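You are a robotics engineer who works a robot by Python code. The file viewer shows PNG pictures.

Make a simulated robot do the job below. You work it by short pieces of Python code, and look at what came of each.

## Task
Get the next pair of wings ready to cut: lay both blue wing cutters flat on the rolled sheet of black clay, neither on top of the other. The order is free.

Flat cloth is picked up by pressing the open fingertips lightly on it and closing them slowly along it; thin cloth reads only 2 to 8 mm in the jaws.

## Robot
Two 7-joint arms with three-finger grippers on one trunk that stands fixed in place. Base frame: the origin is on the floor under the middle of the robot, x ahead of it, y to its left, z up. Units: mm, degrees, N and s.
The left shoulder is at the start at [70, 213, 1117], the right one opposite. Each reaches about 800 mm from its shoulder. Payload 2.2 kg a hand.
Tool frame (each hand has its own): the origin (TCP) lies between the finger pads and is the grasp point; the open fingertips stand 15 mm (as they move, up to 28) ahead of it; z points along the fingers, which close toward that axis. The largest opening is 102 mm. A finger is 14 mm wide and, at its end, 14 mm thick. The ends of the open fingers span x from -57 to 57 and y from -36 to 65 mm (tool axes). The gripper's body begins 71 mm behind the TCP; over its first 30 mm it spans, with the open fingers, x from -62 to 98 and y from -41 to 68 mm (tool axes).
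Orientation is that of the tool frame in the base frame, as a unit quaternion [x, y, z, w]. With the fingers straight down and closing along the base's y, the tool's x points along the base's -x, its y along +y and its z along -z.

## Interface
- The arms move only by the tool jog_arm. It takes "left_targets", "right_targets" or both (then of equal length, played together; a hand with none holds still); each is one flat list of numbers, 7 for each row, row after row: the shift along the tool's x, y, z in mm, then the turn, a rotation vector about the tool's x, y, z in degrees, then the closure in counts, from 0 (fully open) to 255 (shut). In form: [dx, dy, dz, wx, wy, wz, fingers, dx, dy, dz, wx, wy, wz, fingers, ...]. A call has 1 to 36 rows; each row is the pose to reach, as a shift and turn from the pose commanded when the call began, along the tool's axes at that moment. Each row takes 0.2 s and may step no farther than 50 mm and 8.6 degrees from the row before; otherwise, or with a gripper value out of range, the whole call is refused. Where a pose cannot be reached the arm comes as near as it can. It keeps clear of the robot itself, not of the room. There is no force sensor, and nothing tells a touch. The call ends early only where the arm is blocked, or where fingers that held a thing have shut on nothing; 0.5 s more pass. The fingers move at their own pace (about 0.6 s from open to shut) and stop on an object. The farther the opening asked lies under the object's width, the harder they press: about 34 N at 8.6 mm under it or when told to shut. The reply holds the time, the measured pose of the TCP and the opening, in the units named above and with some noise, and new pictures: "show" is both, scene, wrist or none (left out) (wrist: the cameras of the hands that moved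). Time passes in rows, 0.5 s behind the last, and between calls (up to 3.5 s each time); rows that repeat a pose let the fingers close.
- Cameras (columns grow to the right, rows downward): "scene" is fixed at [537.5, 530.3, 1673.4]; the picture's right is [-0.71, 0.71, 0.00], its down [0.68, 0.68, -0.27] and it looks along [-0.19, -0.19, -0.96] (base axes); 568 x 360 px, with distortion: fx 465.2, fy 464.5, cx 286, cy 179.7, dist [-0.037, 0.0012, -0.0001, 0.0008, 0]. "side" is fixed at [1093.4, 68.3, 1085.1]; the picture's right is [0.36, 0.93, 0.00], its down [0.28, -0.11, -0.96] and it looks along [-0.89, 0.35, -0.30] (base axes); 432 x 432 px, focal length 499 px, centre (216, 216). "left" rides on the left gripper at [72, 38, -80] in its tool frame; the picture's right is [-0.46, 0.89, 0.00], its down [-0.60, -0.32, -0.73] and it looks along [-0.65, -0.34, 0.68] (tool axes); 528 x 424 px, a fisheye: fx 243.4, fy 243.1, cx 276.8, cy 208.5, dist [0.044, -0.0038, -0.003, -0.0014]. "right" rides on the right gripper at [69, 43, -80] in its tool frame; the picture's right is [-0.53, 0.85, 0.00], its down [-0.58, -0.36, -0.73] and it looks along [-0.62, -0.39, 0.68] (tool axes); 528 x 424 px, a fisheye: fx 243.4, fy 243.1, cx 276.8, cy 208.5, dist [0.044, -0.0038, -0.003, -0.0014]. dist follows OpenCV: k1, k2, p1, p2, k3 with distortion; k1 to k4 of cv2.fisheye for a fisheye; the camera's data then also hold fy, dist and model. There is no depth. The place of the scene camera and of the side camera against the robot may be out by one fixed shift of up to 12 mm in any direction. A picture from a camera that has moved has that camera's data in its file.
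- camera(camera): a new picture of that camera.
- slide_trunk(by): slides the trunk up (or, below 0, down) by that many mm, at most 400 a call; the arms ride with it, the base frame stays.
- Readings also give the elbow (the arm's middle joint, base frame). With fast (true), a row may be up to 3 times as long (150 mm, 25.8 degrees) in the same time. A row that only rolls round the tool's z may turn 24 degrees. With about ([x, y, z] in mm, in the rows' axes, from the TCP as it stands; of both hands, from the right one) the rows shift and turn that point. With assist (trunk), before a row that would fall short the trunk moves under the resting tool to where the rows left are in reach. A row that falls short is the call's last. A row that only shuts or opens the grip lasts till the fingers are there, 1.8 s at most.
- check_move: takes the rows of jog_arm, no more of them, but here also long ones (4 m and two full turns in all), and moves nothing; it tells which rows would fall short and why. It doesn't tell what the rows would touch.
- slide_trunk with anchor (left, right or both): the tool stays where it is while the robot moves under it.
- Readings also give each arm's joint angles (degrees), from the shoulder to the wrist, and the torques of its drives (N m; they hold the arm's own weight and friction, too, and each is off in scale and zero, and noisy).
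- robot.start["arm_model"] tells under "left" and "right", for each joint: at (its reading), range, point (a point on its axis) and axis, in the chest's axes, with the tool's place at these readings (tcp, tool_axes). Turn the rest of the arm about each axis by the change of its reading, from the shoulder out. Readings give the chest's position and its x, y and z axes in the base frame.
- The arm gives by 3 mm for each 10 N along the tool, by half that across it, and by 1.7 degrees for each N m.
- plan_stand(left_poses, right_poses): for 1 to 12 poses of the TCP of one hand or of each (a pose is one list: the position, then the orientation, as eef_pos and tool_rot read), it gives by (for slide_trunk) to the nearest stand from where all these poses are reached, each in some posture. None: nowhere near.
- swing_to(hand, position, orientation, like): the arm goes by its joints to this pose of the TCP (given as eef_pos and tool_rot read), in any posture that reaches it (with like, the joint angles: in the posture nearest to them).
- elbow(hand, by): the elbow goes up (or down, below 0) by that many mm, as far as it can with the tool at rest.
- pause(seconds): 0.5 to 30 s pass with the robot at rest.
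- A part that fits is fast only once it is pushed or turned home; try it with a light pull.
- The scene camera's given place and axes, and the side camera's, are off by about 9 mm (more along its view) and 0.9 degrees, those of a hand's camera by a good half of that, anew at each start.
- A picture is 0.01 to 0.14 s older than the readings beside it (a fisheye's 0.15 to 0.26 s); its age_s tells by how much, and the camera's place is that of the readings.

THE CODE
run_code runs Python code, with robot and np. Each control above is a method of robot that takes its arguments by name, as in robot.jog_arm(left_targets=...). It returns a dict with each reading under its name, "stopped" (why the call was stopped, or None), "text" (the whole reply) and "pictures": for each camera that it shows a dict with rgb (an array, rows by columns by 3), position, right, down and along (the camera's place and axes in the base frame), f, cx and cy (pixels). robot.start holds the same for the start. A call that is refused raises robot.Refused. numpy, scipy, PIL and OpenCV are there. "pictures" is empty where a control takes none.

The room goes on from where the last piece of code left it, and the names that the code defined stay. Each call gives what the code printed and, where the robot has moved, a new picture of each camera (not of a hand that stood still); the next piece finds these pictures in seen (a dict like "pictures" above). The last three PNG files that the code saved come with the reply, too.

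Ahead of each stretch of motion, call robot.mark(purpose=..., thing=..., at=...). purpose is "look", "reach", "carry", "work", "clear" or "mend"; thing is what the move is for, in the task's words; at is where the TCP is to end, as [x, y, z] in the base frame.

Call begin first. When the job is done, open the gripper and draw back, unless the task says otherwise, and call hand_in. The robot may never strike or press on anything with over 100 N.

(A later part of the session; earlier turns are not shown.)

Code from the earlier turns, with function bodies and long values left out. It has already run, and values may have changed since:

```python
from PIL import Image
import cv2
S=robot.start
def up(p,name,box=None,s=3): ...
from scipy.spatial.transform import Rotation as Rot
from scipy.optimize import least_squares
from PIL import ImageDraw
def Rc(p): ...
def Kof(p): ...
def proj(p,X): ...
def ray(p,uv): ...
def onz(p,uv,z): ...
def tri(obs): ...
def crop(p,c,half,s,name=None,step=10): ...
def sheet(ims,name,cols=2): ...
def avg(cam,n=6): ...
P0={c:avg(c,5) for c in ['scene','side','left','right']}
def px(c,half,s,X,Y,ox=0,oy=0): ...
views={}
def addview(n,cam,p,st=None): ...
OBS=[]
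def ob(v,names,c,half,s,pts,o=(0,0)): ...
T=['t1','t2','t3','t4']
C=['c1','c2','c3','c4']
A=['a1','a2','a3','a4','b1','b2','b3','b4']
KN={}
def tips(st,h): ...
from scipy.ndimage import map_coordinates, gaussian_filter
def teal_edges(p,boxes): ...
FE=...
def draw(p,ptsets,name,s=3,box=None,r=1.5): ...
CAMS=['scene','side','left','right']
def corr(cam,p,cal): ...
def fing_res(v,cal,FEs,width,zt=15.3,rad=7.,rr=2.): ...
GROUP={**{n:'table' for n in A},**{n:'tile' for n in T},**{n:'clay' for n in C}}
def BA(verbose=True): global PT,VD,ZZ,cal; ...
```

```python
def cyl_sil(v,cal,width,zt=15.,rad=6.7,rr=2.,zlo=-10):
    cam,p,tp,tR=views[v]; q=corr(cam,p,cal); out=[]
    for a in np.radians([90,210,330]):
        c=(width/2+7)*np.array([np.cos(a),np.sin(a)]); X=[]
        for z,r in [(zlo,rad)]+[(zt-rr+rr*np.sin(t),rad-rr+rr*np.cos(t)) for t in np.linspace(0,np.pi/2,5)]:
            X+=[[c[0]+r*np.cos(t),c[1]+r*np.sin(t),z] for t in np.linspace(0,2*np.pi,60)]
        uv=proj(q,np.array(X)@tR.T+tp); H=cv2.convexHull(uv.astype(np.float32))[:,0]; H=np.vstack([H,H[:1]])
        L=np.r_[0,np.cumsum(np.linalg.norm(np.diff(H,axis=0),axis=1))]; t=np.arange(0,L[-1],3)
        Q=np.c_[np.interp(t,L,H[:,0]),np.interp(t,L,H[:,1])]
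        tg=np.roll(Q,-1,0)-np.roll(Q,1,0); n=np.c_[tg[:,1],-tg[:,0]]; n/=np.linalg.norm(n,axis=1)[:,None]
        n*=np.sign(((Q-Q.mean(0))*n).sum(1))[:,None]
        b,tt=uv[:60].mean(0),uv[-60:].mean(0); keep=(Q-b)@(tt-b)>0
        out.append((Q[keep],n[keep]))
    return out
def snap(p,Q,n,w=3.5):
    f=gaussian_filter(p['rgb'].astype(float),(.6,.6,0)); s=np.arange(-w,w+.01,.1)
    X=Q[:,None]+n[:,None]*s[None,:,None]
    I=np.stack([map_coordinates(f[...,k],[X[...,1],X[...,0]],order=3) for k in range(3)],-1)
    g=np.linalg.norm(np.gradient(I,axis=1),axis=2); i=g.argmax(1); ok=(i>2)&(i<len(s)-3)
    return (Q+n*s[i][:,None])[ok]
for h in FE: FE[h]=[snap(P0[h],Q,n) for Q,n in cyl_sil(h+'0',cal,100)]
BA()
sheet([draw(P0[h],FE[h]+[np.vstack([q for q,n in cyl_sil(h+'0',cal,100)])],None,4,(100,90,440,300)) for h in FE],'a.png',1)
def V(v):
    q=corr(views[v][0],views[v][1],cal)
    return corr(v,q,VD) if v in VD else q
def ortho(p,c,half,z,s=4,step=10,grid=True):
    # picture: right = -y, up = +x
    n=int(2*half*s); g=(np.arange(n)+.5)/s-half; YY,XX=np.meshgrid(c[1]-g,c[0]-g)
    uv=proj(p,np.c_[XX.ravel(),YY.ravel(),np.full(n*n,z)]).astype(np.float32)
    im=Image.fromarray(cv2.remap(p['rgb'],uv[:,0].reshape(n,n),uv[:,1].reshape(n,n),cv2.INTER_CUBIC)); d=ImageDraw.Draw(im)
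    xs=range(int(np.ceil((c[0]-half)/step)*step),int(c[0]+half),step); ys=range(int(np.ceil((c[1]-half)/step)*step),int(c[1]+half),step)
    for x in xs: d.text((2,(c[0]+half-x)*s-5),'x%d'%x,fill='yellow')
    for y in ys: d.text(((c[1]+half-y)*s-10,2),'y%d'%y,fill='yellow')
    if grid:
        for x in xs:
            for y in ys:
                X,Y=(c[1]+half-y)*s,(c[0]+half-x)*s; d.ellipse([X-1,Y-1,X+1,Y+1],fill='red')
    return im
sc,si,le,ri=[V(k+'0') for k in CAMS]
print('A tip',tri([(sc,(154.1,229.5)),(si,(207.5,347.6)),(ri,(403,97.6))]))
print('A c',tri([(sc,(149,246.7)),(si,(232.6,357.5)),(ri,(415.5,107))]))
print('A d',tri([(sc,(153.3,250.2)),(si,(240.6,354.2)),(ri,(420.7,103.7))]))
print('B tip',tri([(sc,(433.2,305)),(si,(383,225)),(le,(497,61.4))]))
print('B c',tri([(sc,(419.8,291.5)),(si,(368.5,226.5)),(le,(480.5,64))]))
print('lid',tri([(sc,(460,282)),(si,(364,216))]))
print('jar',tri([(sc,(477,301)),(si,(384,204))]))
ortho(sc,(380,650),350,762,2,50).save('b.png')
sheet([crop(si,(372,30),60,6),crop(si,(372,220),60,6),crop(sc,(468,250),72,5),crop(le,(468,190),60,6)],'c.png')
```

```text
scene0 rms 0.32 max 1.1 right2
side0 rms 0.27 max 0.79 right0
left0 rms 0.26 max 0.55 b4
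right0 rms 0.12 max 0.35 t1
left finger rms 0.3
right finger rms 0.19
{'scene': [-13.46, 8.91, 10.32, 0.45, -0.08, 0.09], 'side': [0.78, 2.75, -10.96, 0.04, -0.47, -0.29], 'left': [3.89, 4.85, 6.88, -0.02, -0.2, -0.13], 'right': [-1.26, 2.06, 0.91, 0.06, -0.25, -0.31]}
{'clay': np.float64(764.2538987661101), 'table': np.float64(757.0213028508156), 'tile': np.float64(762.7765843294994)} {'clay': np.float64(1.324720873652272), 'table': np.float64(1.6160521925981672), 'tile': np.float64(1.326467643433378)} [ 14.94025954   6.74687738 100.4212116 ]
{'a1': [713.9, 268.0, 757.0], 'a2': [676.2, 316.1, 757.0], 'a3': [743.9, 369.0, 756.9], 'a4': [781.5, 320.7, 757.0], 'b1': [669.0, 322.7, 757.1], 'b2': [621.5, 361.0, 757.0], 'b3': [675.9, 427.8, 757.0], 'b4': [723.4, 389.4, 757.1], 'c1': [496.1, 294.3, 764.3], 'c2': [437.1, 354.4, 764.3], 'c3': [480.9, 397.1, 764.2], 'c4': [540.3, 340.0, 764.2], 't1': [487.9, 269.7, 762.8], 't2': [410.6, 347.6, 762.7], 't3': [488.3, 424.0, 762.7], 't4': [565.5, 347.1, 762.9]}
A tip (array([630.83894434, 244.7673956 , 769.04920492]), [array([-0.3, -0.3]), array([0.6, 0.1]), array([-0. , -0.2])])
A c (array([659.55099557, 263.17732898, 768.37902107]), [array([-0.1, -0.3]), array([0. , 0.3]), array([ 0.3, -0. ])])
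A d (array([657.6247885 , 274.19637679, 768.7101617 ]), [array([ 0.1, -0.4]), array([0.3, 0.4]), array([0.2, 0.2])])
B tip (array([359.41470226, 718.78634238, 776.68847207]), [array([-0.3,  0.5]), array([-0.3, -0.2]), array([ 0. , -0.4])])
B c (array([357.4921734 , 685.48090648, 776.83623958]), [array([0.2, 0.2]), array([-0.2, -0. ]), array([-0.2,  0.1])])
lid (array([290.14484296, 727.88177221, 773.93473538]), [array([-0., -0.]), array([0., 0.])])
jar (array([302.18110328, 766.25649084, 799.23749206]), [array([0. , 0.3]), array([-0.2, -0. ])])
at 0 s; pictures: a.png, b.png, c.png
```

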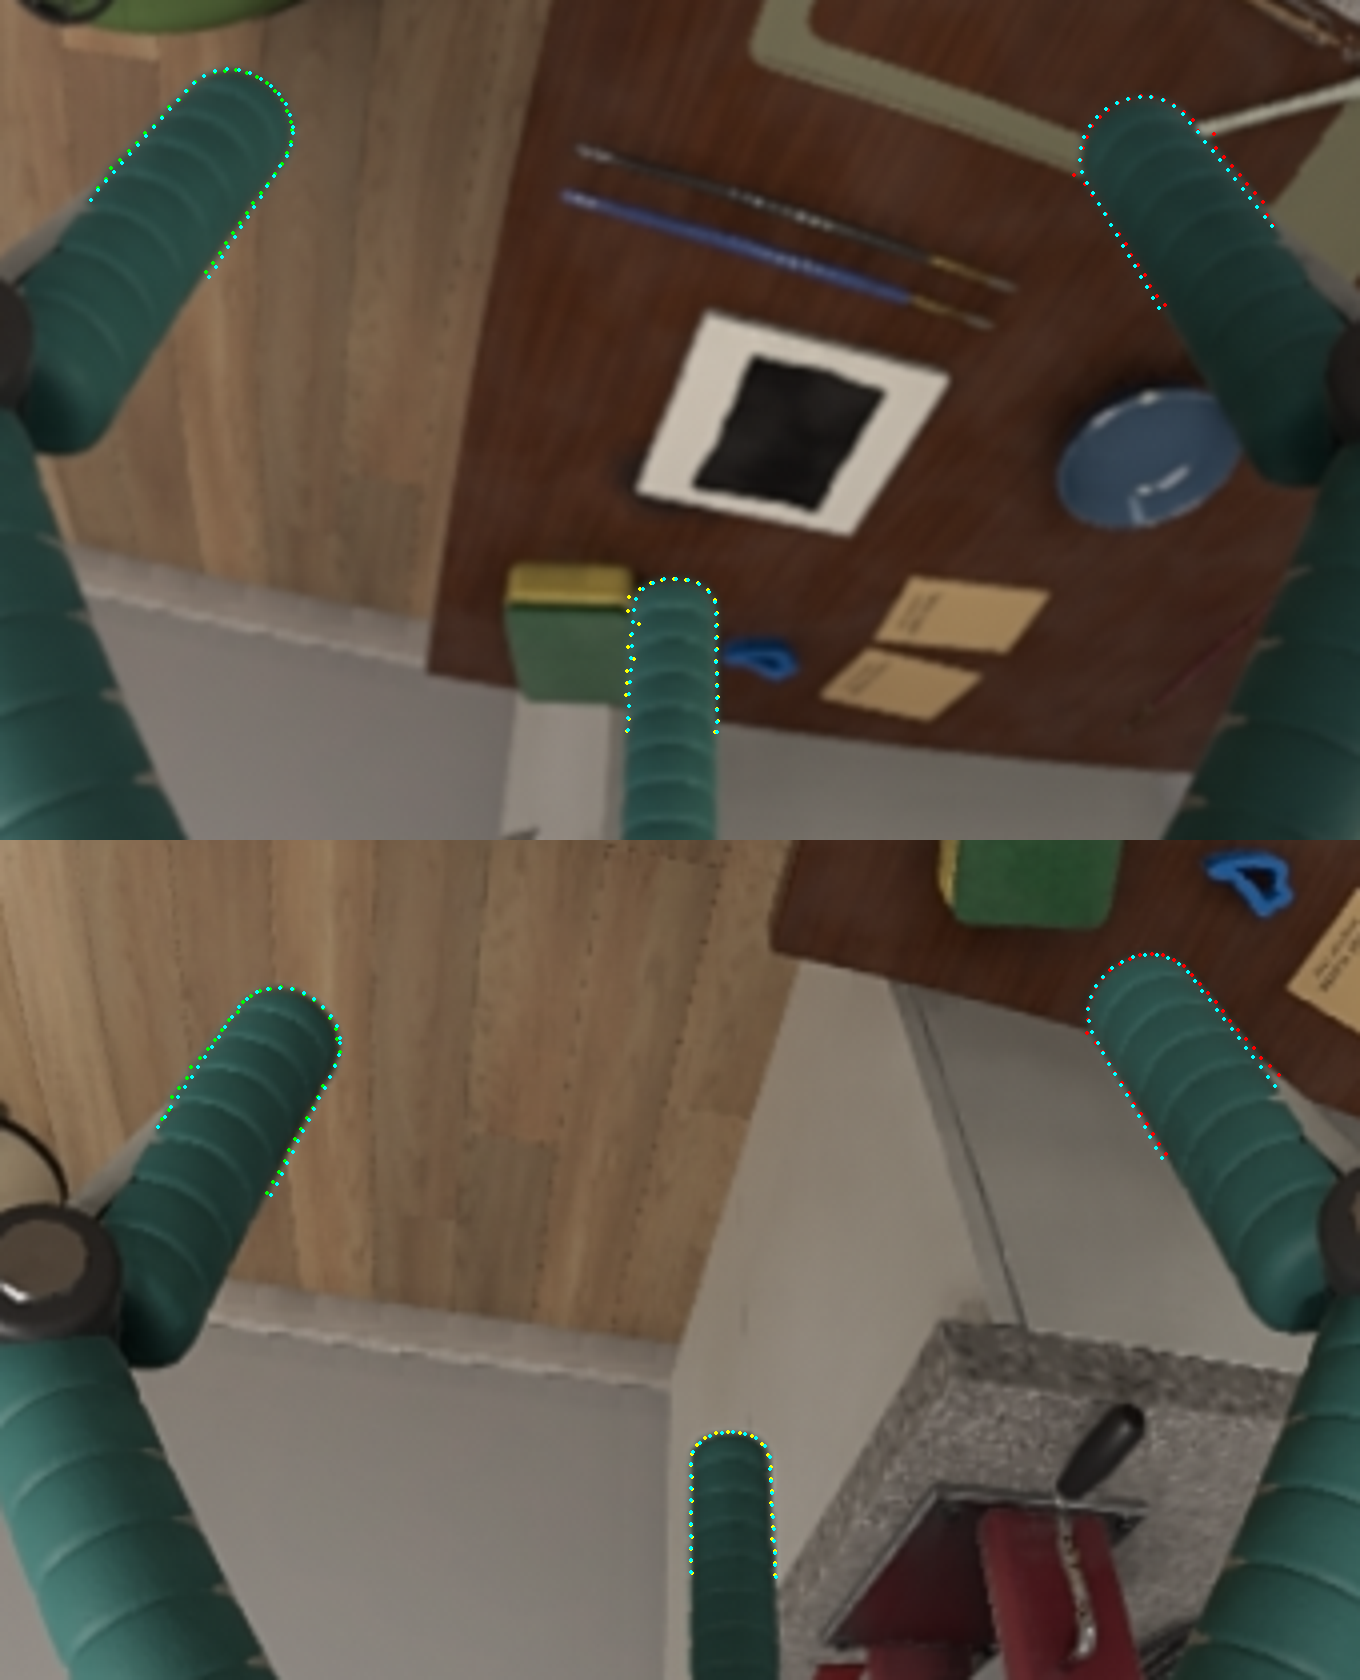

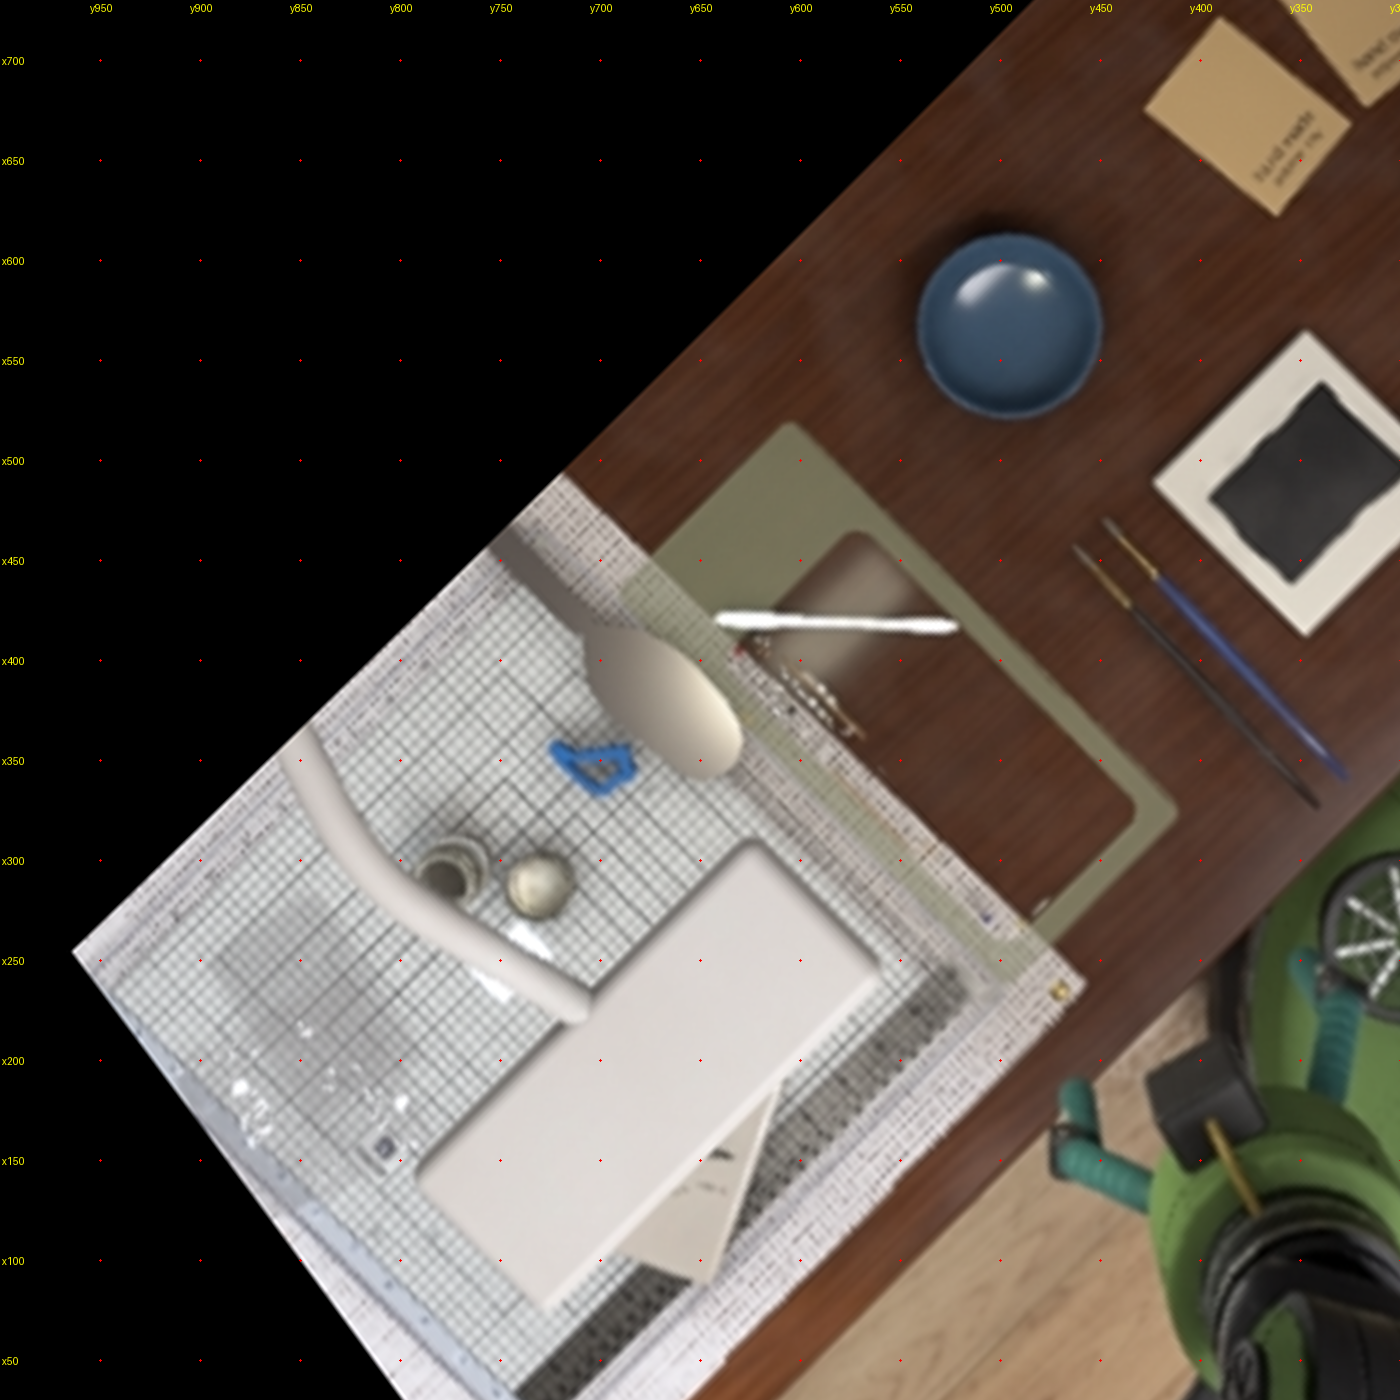

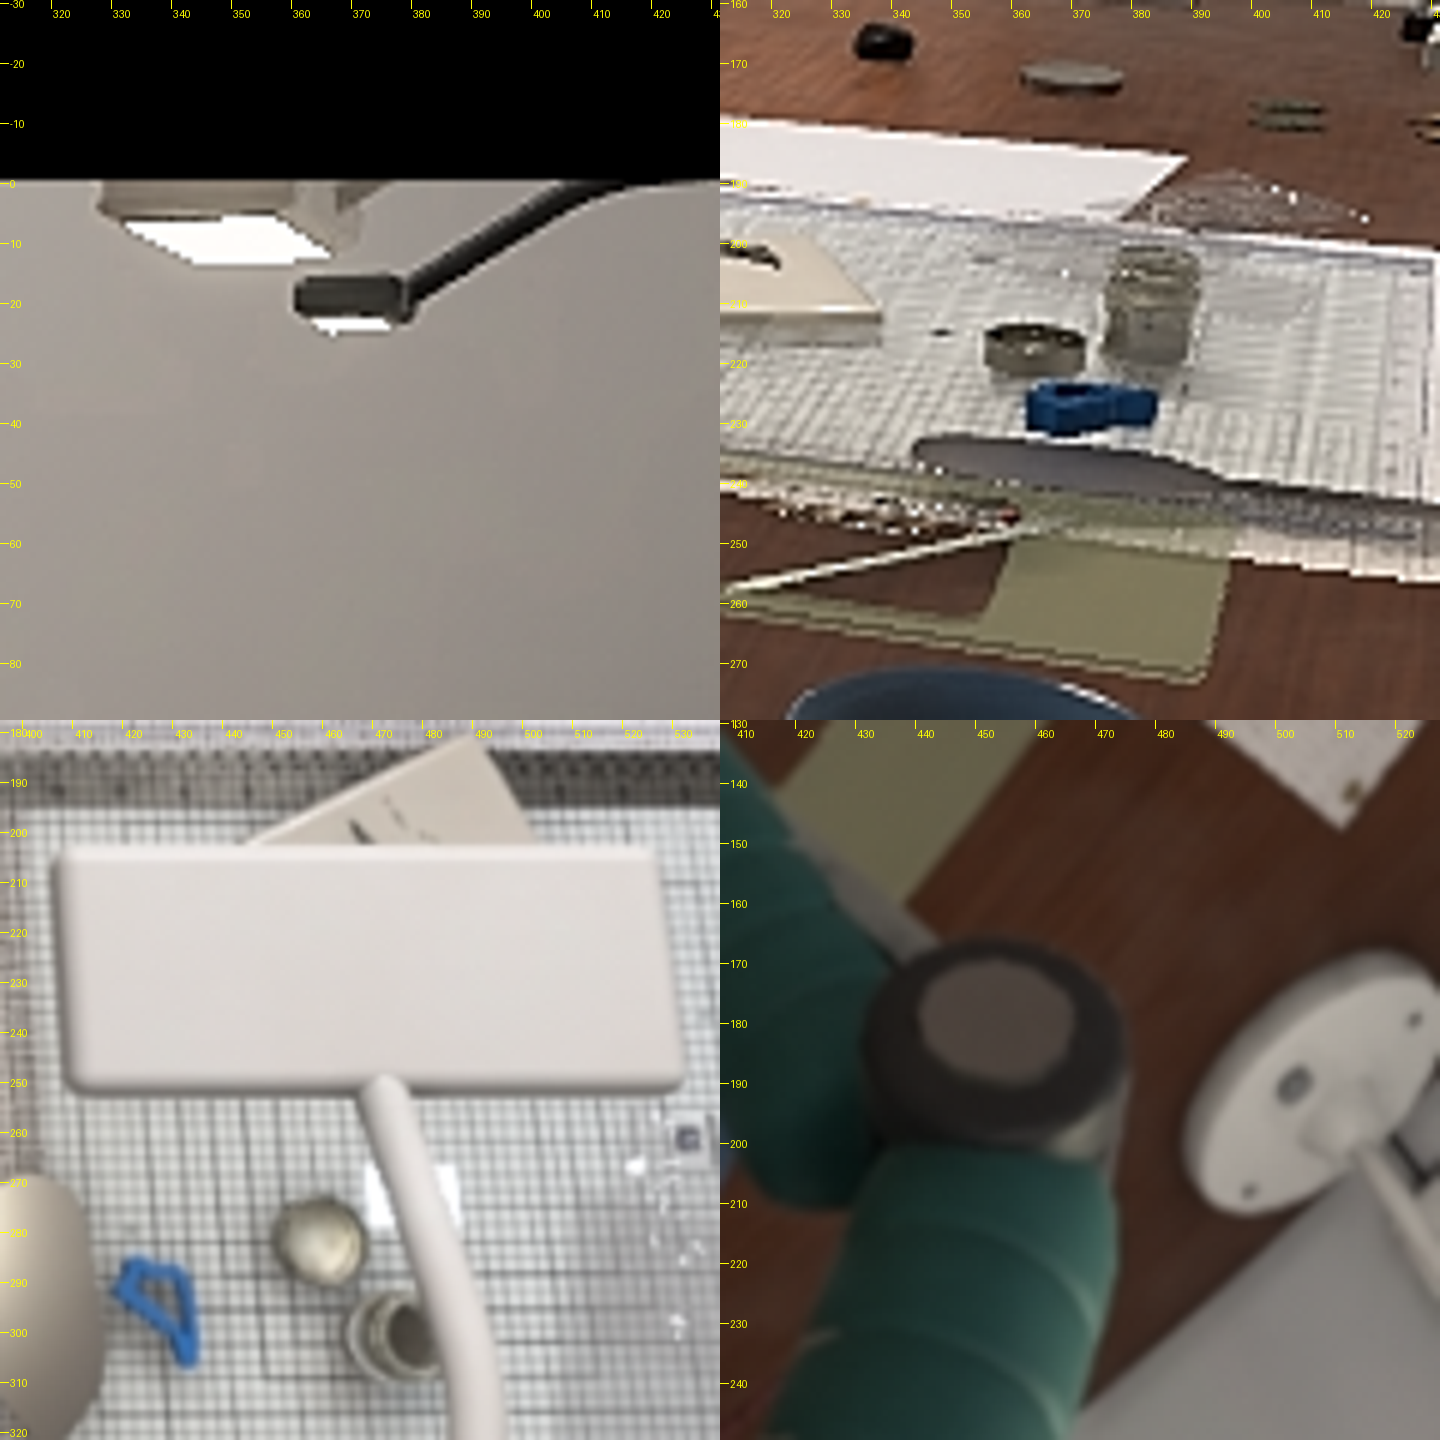

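```python
np.set_printoptions(suppress=True,precision=1,linewidth=160)
for a,b in [((406,204),(328,5)),((408.5,253),(361,4)),((528,252),(372,13)),((522,204),(341,14))]: print('lamp',tri([(sc,a),(si,b)]))
for z in (1180,1210,1250): print(z,onz(sc,[(472,250),(486,290),(492,320),(490,359)],z).tolist())
print('lamp base',onz(le,[(512,198)],775))
print('knife',tri([(sc,(401,268)),(si,(343.5,234)),(le,(445,60))]))
print('mat corner',tri([(sc,(371.5,167)),(si,(236,231.3)),(le,(288.5,27.5))]))
print('counter corner',tri([(sc,(14,192)),(ri,(338,223))]))
print('handle',tri([(sc,(10,233)),(ri,(381,235)),(si,(118,352))]))
print('sponge',tri([(sc,(158,183)),(ri,(360,81)),(si,(142,319))]))
sheet([ortho(p,(645,262),35,768.7,8) for p in (sc,si,ri)]+[ortho(p,(350,700),35,776.7,8) for p in (sc,si,le)],'a.png',3)
sheet([ortho(p,(488,347),65,764.2,5) for p in (sc,si,le,ri)],'b.png',2)
```

```text
lamp (array([ 384.6,  543.4, 1170. ]), [array([0.2, 0.9]), array([-0.6, -0.1])])
lamp (array([ 421.7,  579.3, 1169. ]), [array([-0. , -0.1]), array([0.1, 0. ])])
lamp (array([ 330.5,  671.2, 1166.4]), [array([0.3, 1.2]), array([-0.7, -0. ])])
lamp (array([ 292.9,  633.7, 1166.6]), [array([0.1, 0.5]), array([-0.3, -0. ])])
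1180 [[375.6409227086073, 623.0558637916083, 1180.0], [397.0554328296847, 659.0946688272556, 1180.0], [415.7447321515139, 682.0312928720793, 1180.0], [446.0424192951853, 704.0078750951443, 1180.0]]
1210 [[386.58399425973835, 616.9332147514536, 1210.0], [406.6630505688943, 650.7245642399121, 1210.0], [424.1868459459513, 672.2308122527797, 1210.0], [452.59510570792435, 692.8368886675464, 1210.0]]
1250 [[401.174756327913, 608.7696826979142, 1250.0], [419.473207554507, 639.5644247901205, 1250.0], [435.44299767186783, 659.1635047603801, 1250.0], [461.3320209249097, 677.9422400974157, 1250.0]]
lamp base [[709.5 814.9 775. ]]
knife (array([345.7, 634.8, 763.2]), [array([1. , 0.4]), array([-1. ,  0.5]), array([0.4, 1.3])])
mat corner (array([236.4, 456.3, 758.5]), [array([-0.5, -0. ]), array([-0.3, -0.1]), array([ 0.8, -0.6])])
counter corner (array([757.2,  46.7, 863.1]), [array([0.5, 0.3]), array([-0.3,  0.4])])
handle (array([797.8, 114.6, 892.7]), [array([-0.8, -0.6]), array([ 0.6, -0.6]), array([0.3, 0.4])])
sponge (array([563.9, 184.6, 784. ]), [array([-0.5, -0.5]), array([ 0.4, -0.4]), array([0.5, 0.4])])
at 0 s; pictures: a.png, b.png
```

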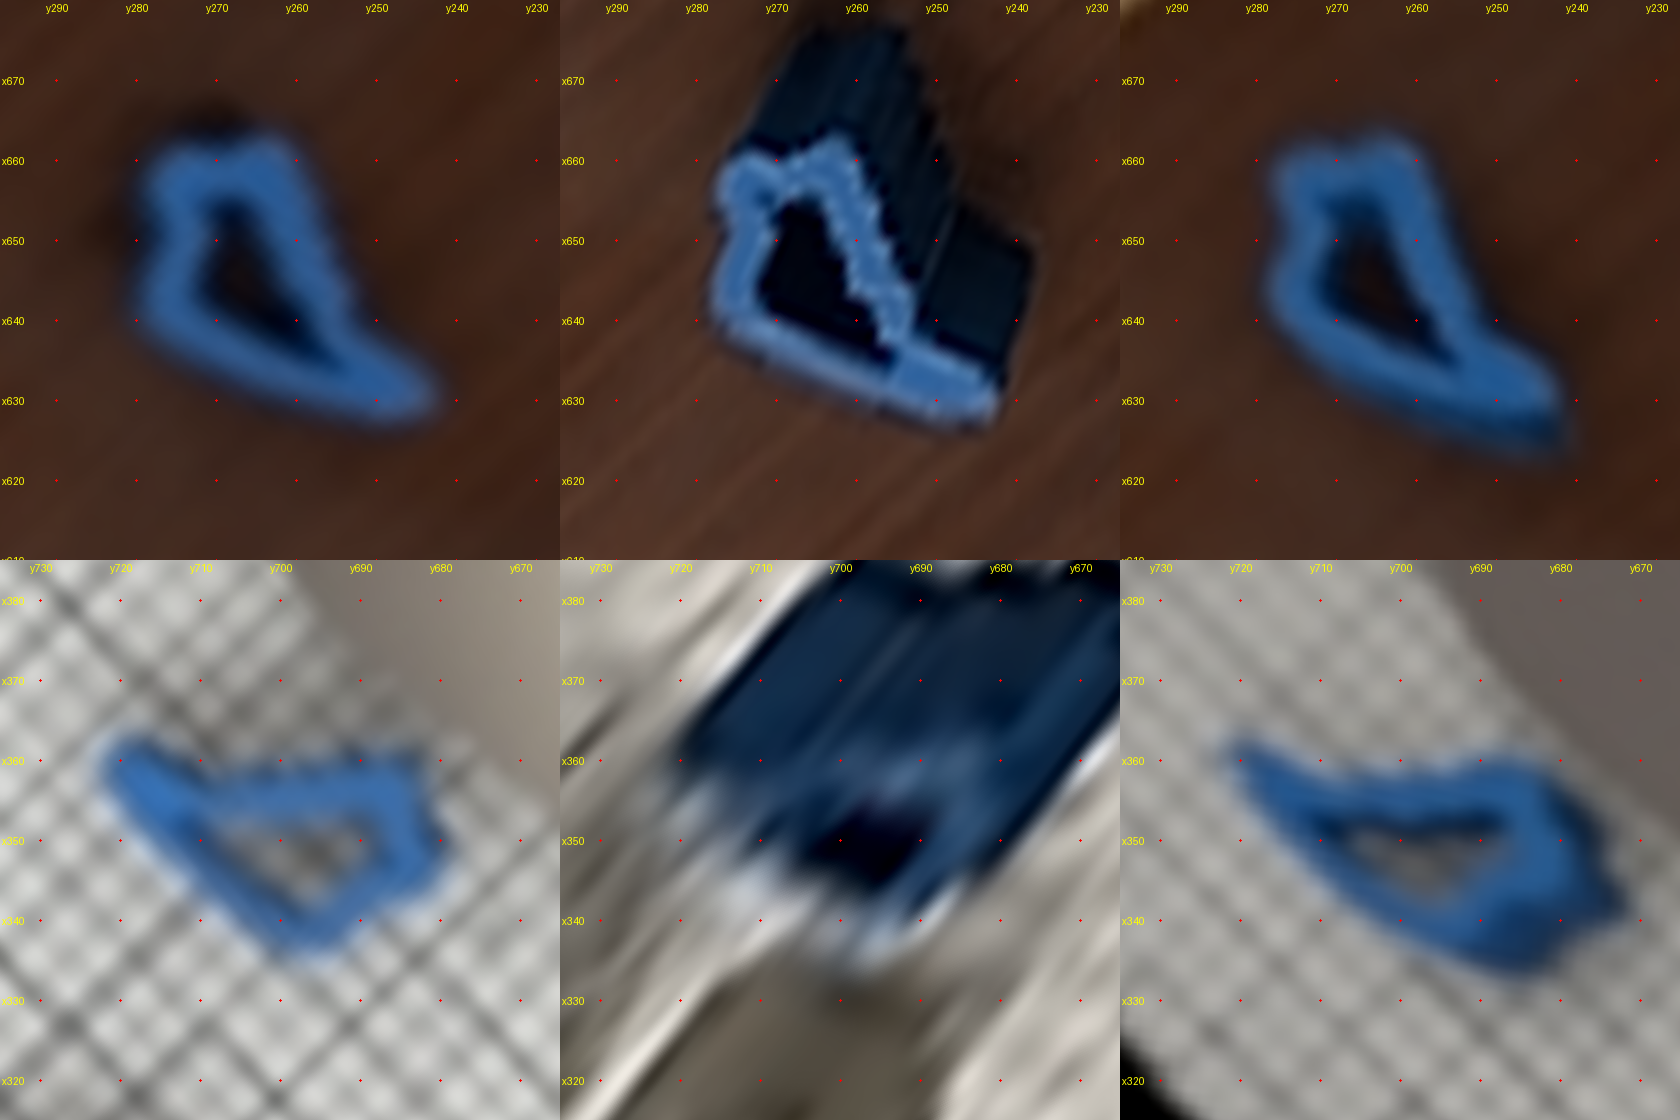

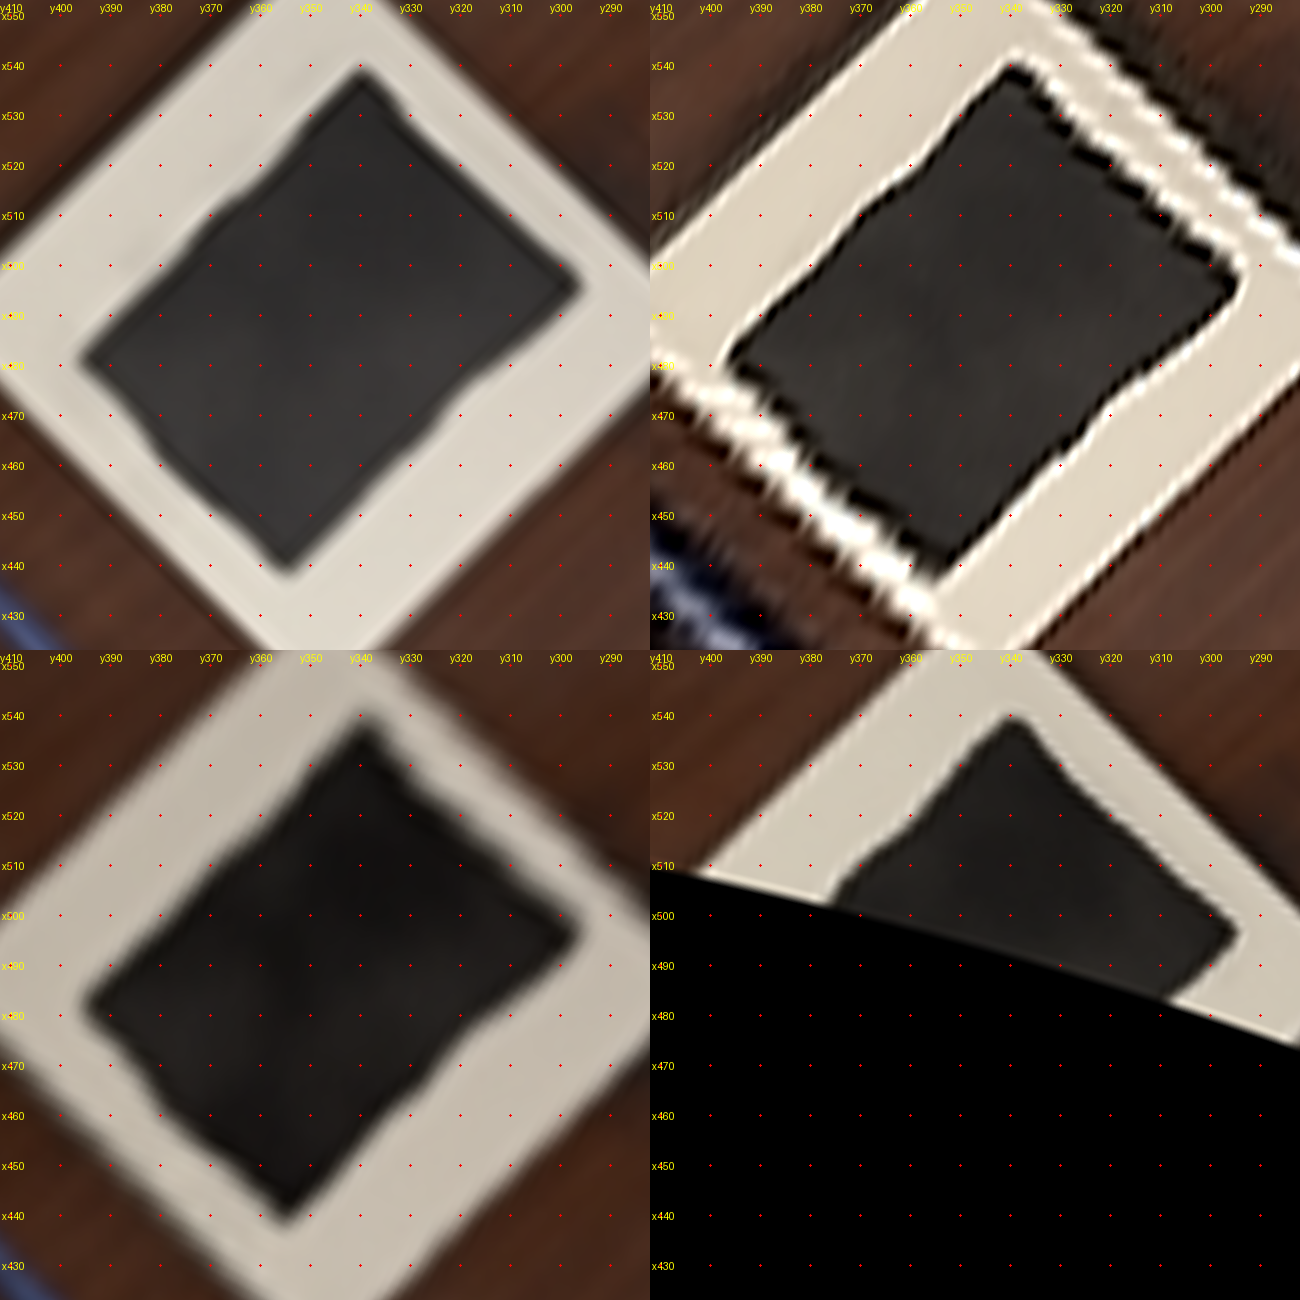

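```python
from scipy.ndimage import distance_transform_edt
from scipy.optimize import minimize
OA=np.array([(630,242),(633,243),(636,248),(638.5,252.5),(643,253.2),(646,255),(650,256.3),(655,257.7),(660,259.5),(662.7,262),(662.5,265),(660.5,268),(661,272),(661,275),(658,277.8),(654,277.5),(651,276.3),(646,278),(641,278.3),(638,276),(635,270),(632,263),(629.5,256),(628,249),(628,244)])
def sdf_poly(P,X):
    a=P;b=np.roll(P,-1,0);d=b-a;X=np.asarray(X,float);sh=X.shape[:-1];X=X.reshape(-1,1,2)
    t=np.clip(((X-a)*d).sum(2)/(d*d).sum(1),0,1);D=np.linalg.norm(X-a-t[...,None]*d,axis=2).min(1)
    c=((a[:,1]>X[...,1])!=(b[:,1]>X[...,1]))&(X[...,0]<d[:,0]*(X[...,1]-a[:,1])/(d[:,1]+1e-12)+a[:,0])
    return np.where(c.sum(1)%2==1,-D,D).reshape(sh)
def radii(P,c,th,fr=6.8):
    rs=np.arange(45,0,-1.);a=np.radians(th+np.array([0,120,240]));u=np.c_[np.cos(a),np.sin(a)]
    s=sdf_poly(P,c+u[:,None]*rs[None,:,None])-fr;o=[]
    for k in range(3):
        i=np.argmax(s[k]<0); o.append(rs[i]+(-s[k,i])/(s[k,i-1]-s[k,i]) if i>0 else 0)
    return np.array(o)
def scan(P,ths):
    out=[]
    for th in ths:
        r=min([minimize(lambda c:radii(P,c,th).max(),c0,method='Nelder-Mead',options=dict(initial_simplex=c0+np.array([[0,0],[2,0],[0,2]]),xatol=.03,fatol=.005)) for c0 in (P.mean(0),P.mean(0)+[2,1],P.mean(0)+[-1,-2])],key=lambda r:r.fun)
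        out.append((th,r.x,r.fun)); print(th,r.x,np.round(radii(P,r.x,th),2).tolist())
    return out
gA=scan(OA,range(0,120,5))
def Rz(yaw): return Rot.from_euler('z',yaw,degrees=True)*Rot.from_quat([0,1,0,0])
def pose(p,yaw): return [float(v) for v in list(p)+list(Rz(yaw).as_quat())]
print(robot.plan_stand(left_poses=[pose((645,264,787),0)])['text'])
print(robot.plan_stand(left_poses=[pose((645,264,787),0),pose((645,264,830),0),pose((500,333,794),0),pose((350,698,795),0),pose((350,698,840),0)])['text'])
```

```text
0 [616.9 230.1] [0, 0, 0]
5 [652.9 266.7] [15.75, 22.4, 22.4]
10 [650.5 266.8] [17.36, 21.75, 21.75]
15 [648.3 266.4] [20.13, 20.85, 20.85]
20 [648.4 267. ] [20.61, 20.6, 20.61]
25 [649.1 268.2] [20.37, 20.38, 20.38]
30 [649.2 268.9] [20.03, 20.03, 20.02]
35 [649.  269.1] [19.75, 19.75, 19.76]
40 [648.7 269.1] [19.6, 19.6, 19.59]
45 [648.5 269.2] [19.61, 19.61, 19.61]
50 [648. 269.] [19.65, 19.65, 19.65]
55 [647.2 268.5] [19.59, 19.59, 19.59]
60 [646.  267.6] [19.41, 19.4, 19.41]
65 [642.8 266.1] [19.29, 17.51, 19.29]
70 [643.5 265.7] [19.28, 19.27, 19.29]
75 [643.  265.3] [19.88, 19.88, 19.88]
80 [642.2 264.7] [20.48, 20.48, 20.48]
85 [641.5 263.9] [21.11, 21.12, 21.11]
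90 [640.7 263.1] [21.95, 21.92, 21.95]
95 [621.6 238.4] [0, 0, 0]
100 [614.7 233.4] [0, 0, 0]
105 [616.8 227.3] [0, 0, 0]
110 [622.7 234.1] [0, 0, 0]
115 [624.2 235.7] [0, 0, 0]
by: None
by: None
at 0 s; pictures: scene, side
```

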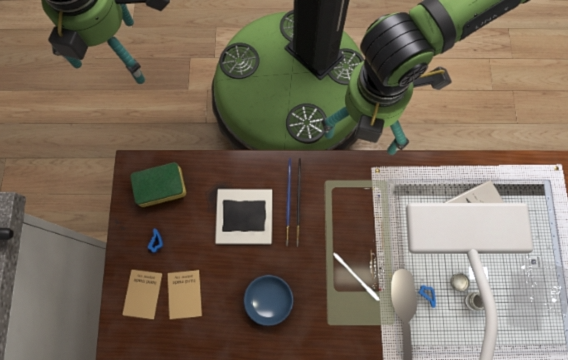

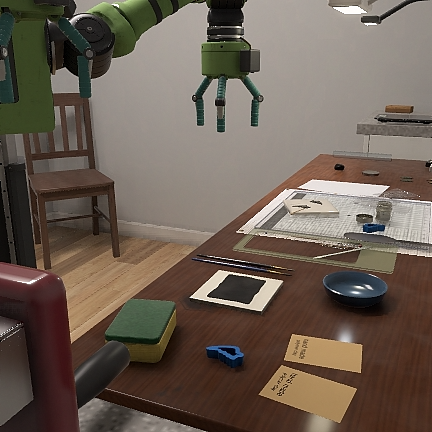

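```python
AM=S['arm_model']
def fk(h,q,chest=(0,0,1117.9)):
    m=AM[h];R=np.eye(3);t=np.zeros(3);pts=[]
    for i in range(7):
        p=np.array(m['point'][i]);a=np.array(m['axis'][i]);a/=np.linalg.norm(a);pts.append(R@p+t)
        Ri=Rot.from_rotvec(a*np.radians(q[i]-m['at'][i])).as_matrix(); t=t+R@(p-Ri@p);R=R@Ri
    return R@np.array(m['tcp'])+t+chest,R@np.array(m['tool_axes']).T,np.array(pts)+chest
def Rt(yaw,tilt=0,az=0):
    # fingers lean outward toward azimuth az
    ax=np.array([np.sin(np.radians(az)),-np.cos(np.radians(az)),0]); return Rot.from_rotvec(ax*np.radians(tilt))*Rz(yaw)
def poseR(p,R): return [float(v) for v in list(p)+list(R.as_quat())]
for e in (2,10,15,20,25,30,40,60,90,110,130,144):
    q=list(AM['left']['at']);q[3]=e;pts=fk('left',q)[2];print(e,round(np.linalg.norm(pts[5]-pts[1]),1),end='; ')
print(Rt(0,10,0).as_matrix()[:,2])
for t in (0,1,2,3,4,5,6,8,10,12,15,20,25,30):
    print(t,[robot.plan_stand(left_poses=[poseR((646,267,787),Rt(y,t,5))])['text'] for y in (-30,90)],robot.plan_stand(left_poses=[poseR((350,696,795),Rt(0,t,60))])['text'])
```

```text
2 580.9; 10 582.8; 15 582.6; 20 581.2; 25 578.7; 30 575.2; 40 564.8; 60 531.2; 90 451.1; 110 380.3; 130 298.0; 144 235.0; [ 0.2  0.  -1. ]
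0 ['by: None', 'by: None'] by: None
1 ['by: None', 'by: None'] by: None
2 ['by: None', 'by: None'] by: -100.0
3 ['by: None', 'by: None'] by: -100.0
4 ['by: None', 'by: None'] by: -100.0
5 ['by: None', 'by: None'] by: -100.0
6 ['by: None', 'by: None'] by: -100.0
8 ['by: -100.0', 'by: -100.0'] by: -100.0
10 ['by: -100.0', 'by: -100.0'] by: -100.0
12 ['by: -100.0', 'by: -100.0'] by: -100.0
15 ['by: -100.0', 'by: -100.0'] by: -100.0
20 ['by: -100.0', 'by: -100.0'] by: -100.0
25 ['by: -100.0', 'by: -100.0'] by: -100.0
30 ['by: -100.0', 'by: -100.0'] by: -100.0
at 0 s; pictures: scene, side
```

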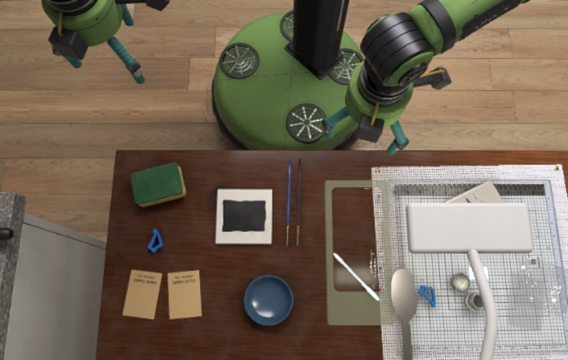

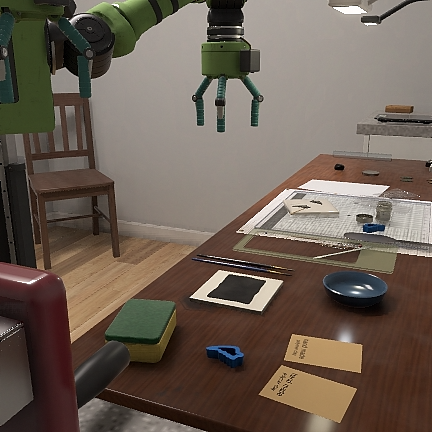

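```python
CMD={'p':np.array(S['left_eef_pos'],float),'R':Rot.from_quat(S['left_tool_rot']),'g':0}
def rows_of(way):
    o=[]
    for p,R,g in way: o+=list(CMD['R'].inv().apply(np.array(p,float)-CMD['p']))+list(np.degrees((CMD['R'].inv()*R).as_rotvec()))+[float(g)]
    return [float(v) for v in o]
def chk(way): return robot.check_move(left_targets=rows_of(way))
for t in (0,1,2,3,4,5,6):
    R=Rt(-30,t,5); p=np.array([646,267,759+117])-R.apply([0,0,28])
    r=chk([(p,R,0)]);print('A',t,{k:v for k,v in r.items() if k not in('pictures','text')})
for t in (0,1,2):
    R=Rt(30,t,60); p=np.array([350,696,767+117])-R.apply([0,0,28])
    r=chk([(p,R,0)]);print('B',t,r['text'])
```

```text
A 0 {'stopped': None, 'every row is in reach': ''}
A 1 {'stopped': None, 'every row is in reach': ''}
A 2 {'stopped': None, 'every row is in reach': ''}
A 3 {'stopped': None, 'every row is in reach': ''}
A 4 {'stopped': None, 'every row is in reach': ''}
A 5 {'stopped': None, 'every row is in reach': ''}
A 6 {'stopped': None, 'every row is in reach': ''}
B 0 every row is in reach
B 1 every row is in reach
B 2 every row is in reach
at 0 s; pictures: scene, side
```

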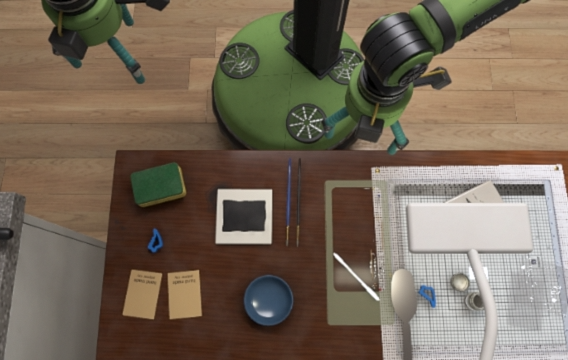

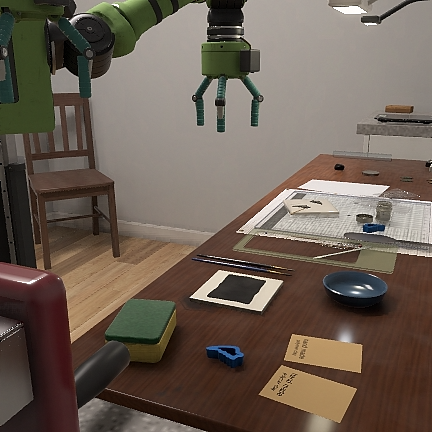

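```python
def r2(a): a=np.radians(a); return np.array([[np.cos(a),-np.sin(a)],[np.sin(a),np.cos(a)]])
cA=np.array([643.5,265.9]); thA=69
LA=(OA-cA)@r2(thA)   # local: notch finger along +x
LB=LA*[1,-1]
def dense(P,st=1.):
    H=np.vstack([P,P[:1]]);L=np.r_[0,np.cumsum(np.linalg.norm(np.diff(H,axis=0),axis=1))];t=np.arange(0,L[-1],st)
    return np.c_[np.interp(t,L,H[:,0]),np.interp(t,L,H[:,1])]
ptsB=np.array([(362,719),(359,721.5),(358.5,708),(359.5,697),(361,686),(355,682),(347,680),(343,685),(339,691),(336,697),(341,706),(351,716)])
s=least_squares(lambda x:sdf_poly(LB@r2(x[2]).T+x[:2],ptsB),[347,699,228]);print(s.x,s.fun); cB=s.x[:2];thB=s.x[2]
im=np.array(ortho(sc,(488,347),65,764.2,5,1000,False)).mean(2)
n,lab=cv2.connectedComponents((im<125).astype(np.uint8)); cs,_=cv2.findContours((lab==lab[325,325]).astype(np.uint8),cv2.RETR_EXTERNAL,cv2.CHAIN_APPROX_NONE)
q=cv2.approxPolyDP(cs[0],2,True)[:,0]; CL=np.c_[488+65-(q[:,1]+.5)/5,347+65-(q[:,0]+.5)/5]
def fing(c,th,r): a=np.radians(th+np.array([0,120,240])); return c+r*np.c_[np.cos(a),np.sin(a)]
def marg(x):
    a=LA@r2(x[2]).T+x[:2]; b=LB@r2(x[5]).T+x[3:5]
    return np.array([-sdf_poly(CL,a).max(),-sdf_poly(CL,b).max(),min(sdf_poly(a,b).min(),sdf_poly(b,a).min()),sdf_poly(b,fing(x[:2],x[2],24.5)).min()-7])
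from scipy.optimize import differential_evolution
for lim in(20,50):
    r=differential_evolution(lambda x:-marg(x).min(),[(490,515),(320,345),(thA-lim,thA+lim),(460,485),(350,375),(thB-30-lim,thB-30+lim)],seed=1,maxiter=120,tol=1e-3,polish=False);print(r.x,marg(r.x))
    if lim==20: PL=r.x
def overlay(p,c,half,z,polys=(),circs=(),s=6,step=10):
    im=ortho(p,c,half,z,s,step);d=ImageDraw.Draw(im);f=lambda q:((c[1]+half-q[1])*s,(c[0]+half-q[0])*s)
    for P in polys: d.line([f(q) for q in np.vstack([P,P[:1]])],fill='lime')
    for q in circs: X,Y=f(q); d.ellipse([X-7*s,Y-7*s,X+7*s,Y+7*s],outline='cyan')
    return im
sheet([overlay(sc,(488,347),60,764.2,[CL,LA@r2(PL[2]).T+PL[:2],LB@r2(PL[5]).T+PL[3:5]],fing(PL[:2],PL[2],24.5)),overlay(sc,cB,60,776.7,[LB@r2(thB).T+cB],fing(cB,thB,29))],'a.png')
print(chk([((*cB,840+110),Rz(thB-210),0)])['text'])
```

```text
[348.  698.8 229.3] [-1.1 -0.7  0.5 -0.2 -0.1  0.8 -0.4 -0.3 -0.4  0.2  0.5 -0.5]
[499.6 338.7  84.6 467.6 361.1 219.3] [ 7.9  7.8 12.6  8.1]
[500.6 336.1  88.6 469.8 358.2 230.3] [9.1 9.1 9.1 9.5]
every row is in reach
at 0 s; pictures: scene, side, a.png
```

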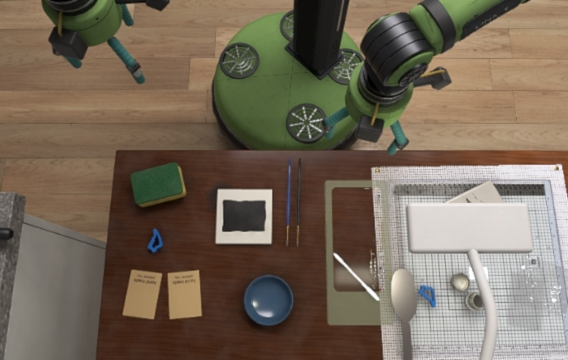

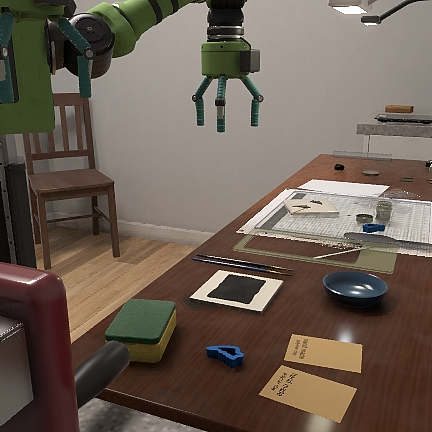

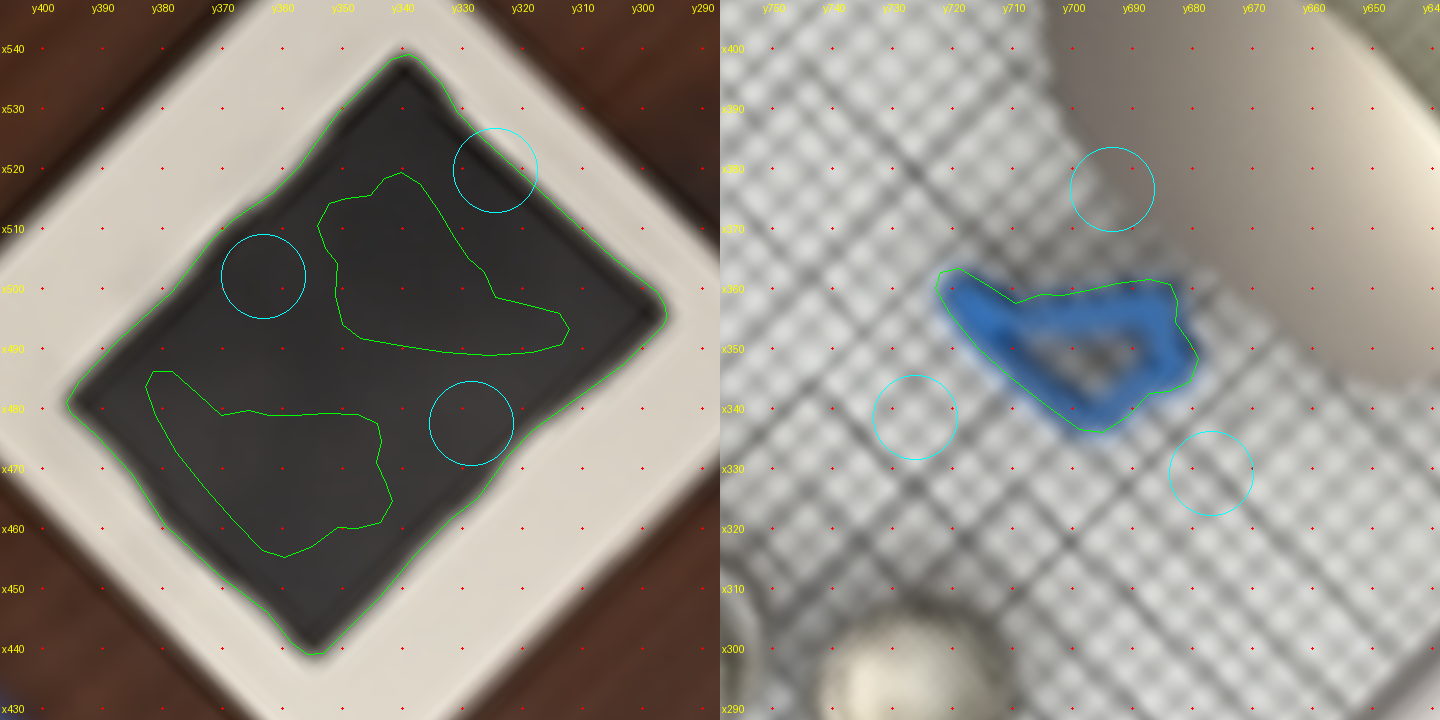

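```python
LAMP=np.array([(384.6,540),(425,579.3),(330.5,674),(289,633.7)])
def lampd(X):
    return np.hypot(np.maximum(sdf_poly(LAMP,X[:,:2]),0),np.maximum(np.maximum(1164-X[:,2],X[:,2]-1190),0)).min()
sh=np.array([70,213,1008.])
for t in np.linspace(0,1,9):
    p=np.array([269,418,878])*(1-t)+t*np.array([348,699,832]); w=p+[0,0,213.5]; d=np.linalg.norm(w-sh);u=(w-sh)/d
    a=(303**2-280**2+d*d)/(2*d);r=np.sqrt(303**2-a*a);e1=np.cross([0,0,1],u);e1/=np.linalg.norm(e1);e2=np.cross(u,e1);o=[]
    for ph in np.radians([0,30,45,60,90,120]):
        e=sh+a*u+r*(np.cos(ph)*e1+np.sin(ph)*e2); o.append(lampd(np.vstack([np.linspace(sh,e,20),np.linspace(e,w,20)])))
    print(p,np.array(o))
```

```text
[269. 418. 878.] [183. 183. 183. 183. 183. 183.]
[278.9 453.1 872.2] [156.9 156.9 156.9 156.9 156.9 156.9]
[288.8 488.2 866.5] [133.7 133.7 133.7 133.7 133.7 133.7]
[298.6 523.4 860.8] [115.1 115.1 115.1 115.1 115.1 115.1]
[308.5 558.5 855. ] [103.6 103.6 103.6 102.3 100.1 100.9]
[318.4 593.6 849.2] [101.6 100.2  96.9  93.3  88.9  90.5]
[328.2 628.8 843.5] [107.   99.9  93.9  88.7  82.2  84.9]
[338.1 663.9 837.8] [112.8 103.   96.   89.6  83.1  86.3]
[348. 699. 832.] [120.5 111.6 105.5 100.8  95.8  99.1]
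at 0 s; pictures: none, as the robot has not moved
```

```python
from scipy.spatial.transform import Slerp
LOG=[]
def line(p1,R1,g1,n,via=None,p0=None,R0=None,g0=None):
    p0=CMD['p'] if p0 is None else np.array(p0,float);R0=CMD['R'] if R0 is None else R0;g0=CMD['g'] if g0 is None else g0
    Pn=[p0]+[np.array(v,float) for v in (via or [])]+[np.array(p1,float)];sl=Slerp([0,1],Rot.concatenate([R0,R1]));o=[]
    for k in range(1,n+1):
        t=k/n;t=t*t*(3-2*t);Q=list(Pn)
        while len(Q)>1:Q=[a*(1-t)+b*t for a,b in zip(Q,Q[1:])]
        o.append((Q[0],sl(min(t,1)),round(g0+(g1-g0)*t)))
    return o
def go(way):
    global ST
    ST=robot.jog_arm(left_targets=rows_of(way));LOG.append(ST)
    CMD.update(p=np.array(way[-1][0],float),R=way[-1][1],g=way[-1][2]);print(ST['text']);print('stopped',ST['stopped'],'cmd',CMD['p'],'rot err',np.degrees((Rot.from_quat(ST['left_tool_rot'])*CMD['R'].inv()).as_rotvec()).round(2).tolist())
    return ST
robot.mark(purpose='reach',thing='blue wing cutter on the glass mat',at=[348,699,795])
r=robot.slide_trunk(by=-120);print(r['text'])
CMD['p']=np.array(r['left_eef_pos'],float);CMD['R']=Rot.from_quat(r['left_tool_rot'])
way=line((348,698.8,834),Rz(19.3),135,11,via=[(305,550,838)])
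c=chk(way);print(c['text'])
if 'every row is in reach' in c['text'] and r['stopped'] is None: go(way)
```

```text
clock: 2.0
left_eef_pos: [267.4, 418.3, 869.9]
left_tool_rot: [0.0, 1.0, -0.001, 0.0]
left_grip_width: 99.9
left_joint angles: [34.2, 125.1, -35.4, 130.2, 114.8, -75.1, 16.5]
left_joint torques: [2.06, 8.17, 5.51, -2.56, -0.14, 0.03, 0.01]
left_elbow: [-1.8, 470.5, 1143.2]
right_eef_pos: [475.7, 90.8, 942.4]
right_tool_rot: [0.001, 1.0, 0.001, 0.0]
right_grip_width: 100.2
right_joint angles: [104.6, -6.9, -78.5, 60.1, -81.9, 105.3, -110.4]
right_joint torques: [15.72, 3.29, 4.77, -0.58, 0.0, -0.17, 0.06]
right_elbow: [352.4, -149.7, 1079.6]
trunk travel left (down, up): [-535.0, 405.0]
chest position: [-0.4, -1.2, 997.0]
chest axes: [[1.0, 0.0, 0.0003], [0.0, 1.0, 0.0001], [-0.0003, -0.0001, 1.0]]
every row is in reach
clock: 4.9
left_eef_pos: [348.8, 696.1, 833.2]
left_tool_rot: [-0.166, 0.986, -0.001, 0.003]
left_grip_width: 47.6
left_joint angles: [-37.2, 107.3, 15.7, 43.1, 116.2, -85.0, -21.0]
left_joint torques: [7.95, 13.99, 4.53, -3.25, -0.09, 0.03, -0.05]
left_elbow: [147.9, 498.4, 1059.2]
right_eef_pos: [475.5, 91.2, 940.3]
right_tool_rot: [0.001, 1.0, 0.0, 0.0]
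right_grip_width: 99.6
right_joint angles: [104.6, -6.9, -78.6, 60.2, -82.0, 105.3, -110.3]
right_joint torques: [16.1, 2.92, 4.79, -1.25, 0.18, 0.04, 0.0]
right_elbow: [356.3, -149.1, 1077.8]
left joints allow a turn about the tool's z of: [150.0, -200.0]
trunk travel left (down, up): [-535.0, 405.0]
chest position: [0.1, -0.5, 998.0]
chest axes: [[1.0, 0.0, -0.0001], [0.0, 1.0, 0.0], [0.0001, 0.0, 1.0]]
stopped None cmd [348.  698.8 834. ] rot err [-0.06, -0.36, -0.19]
at 5 s; pictures: scene, right, left, side
```

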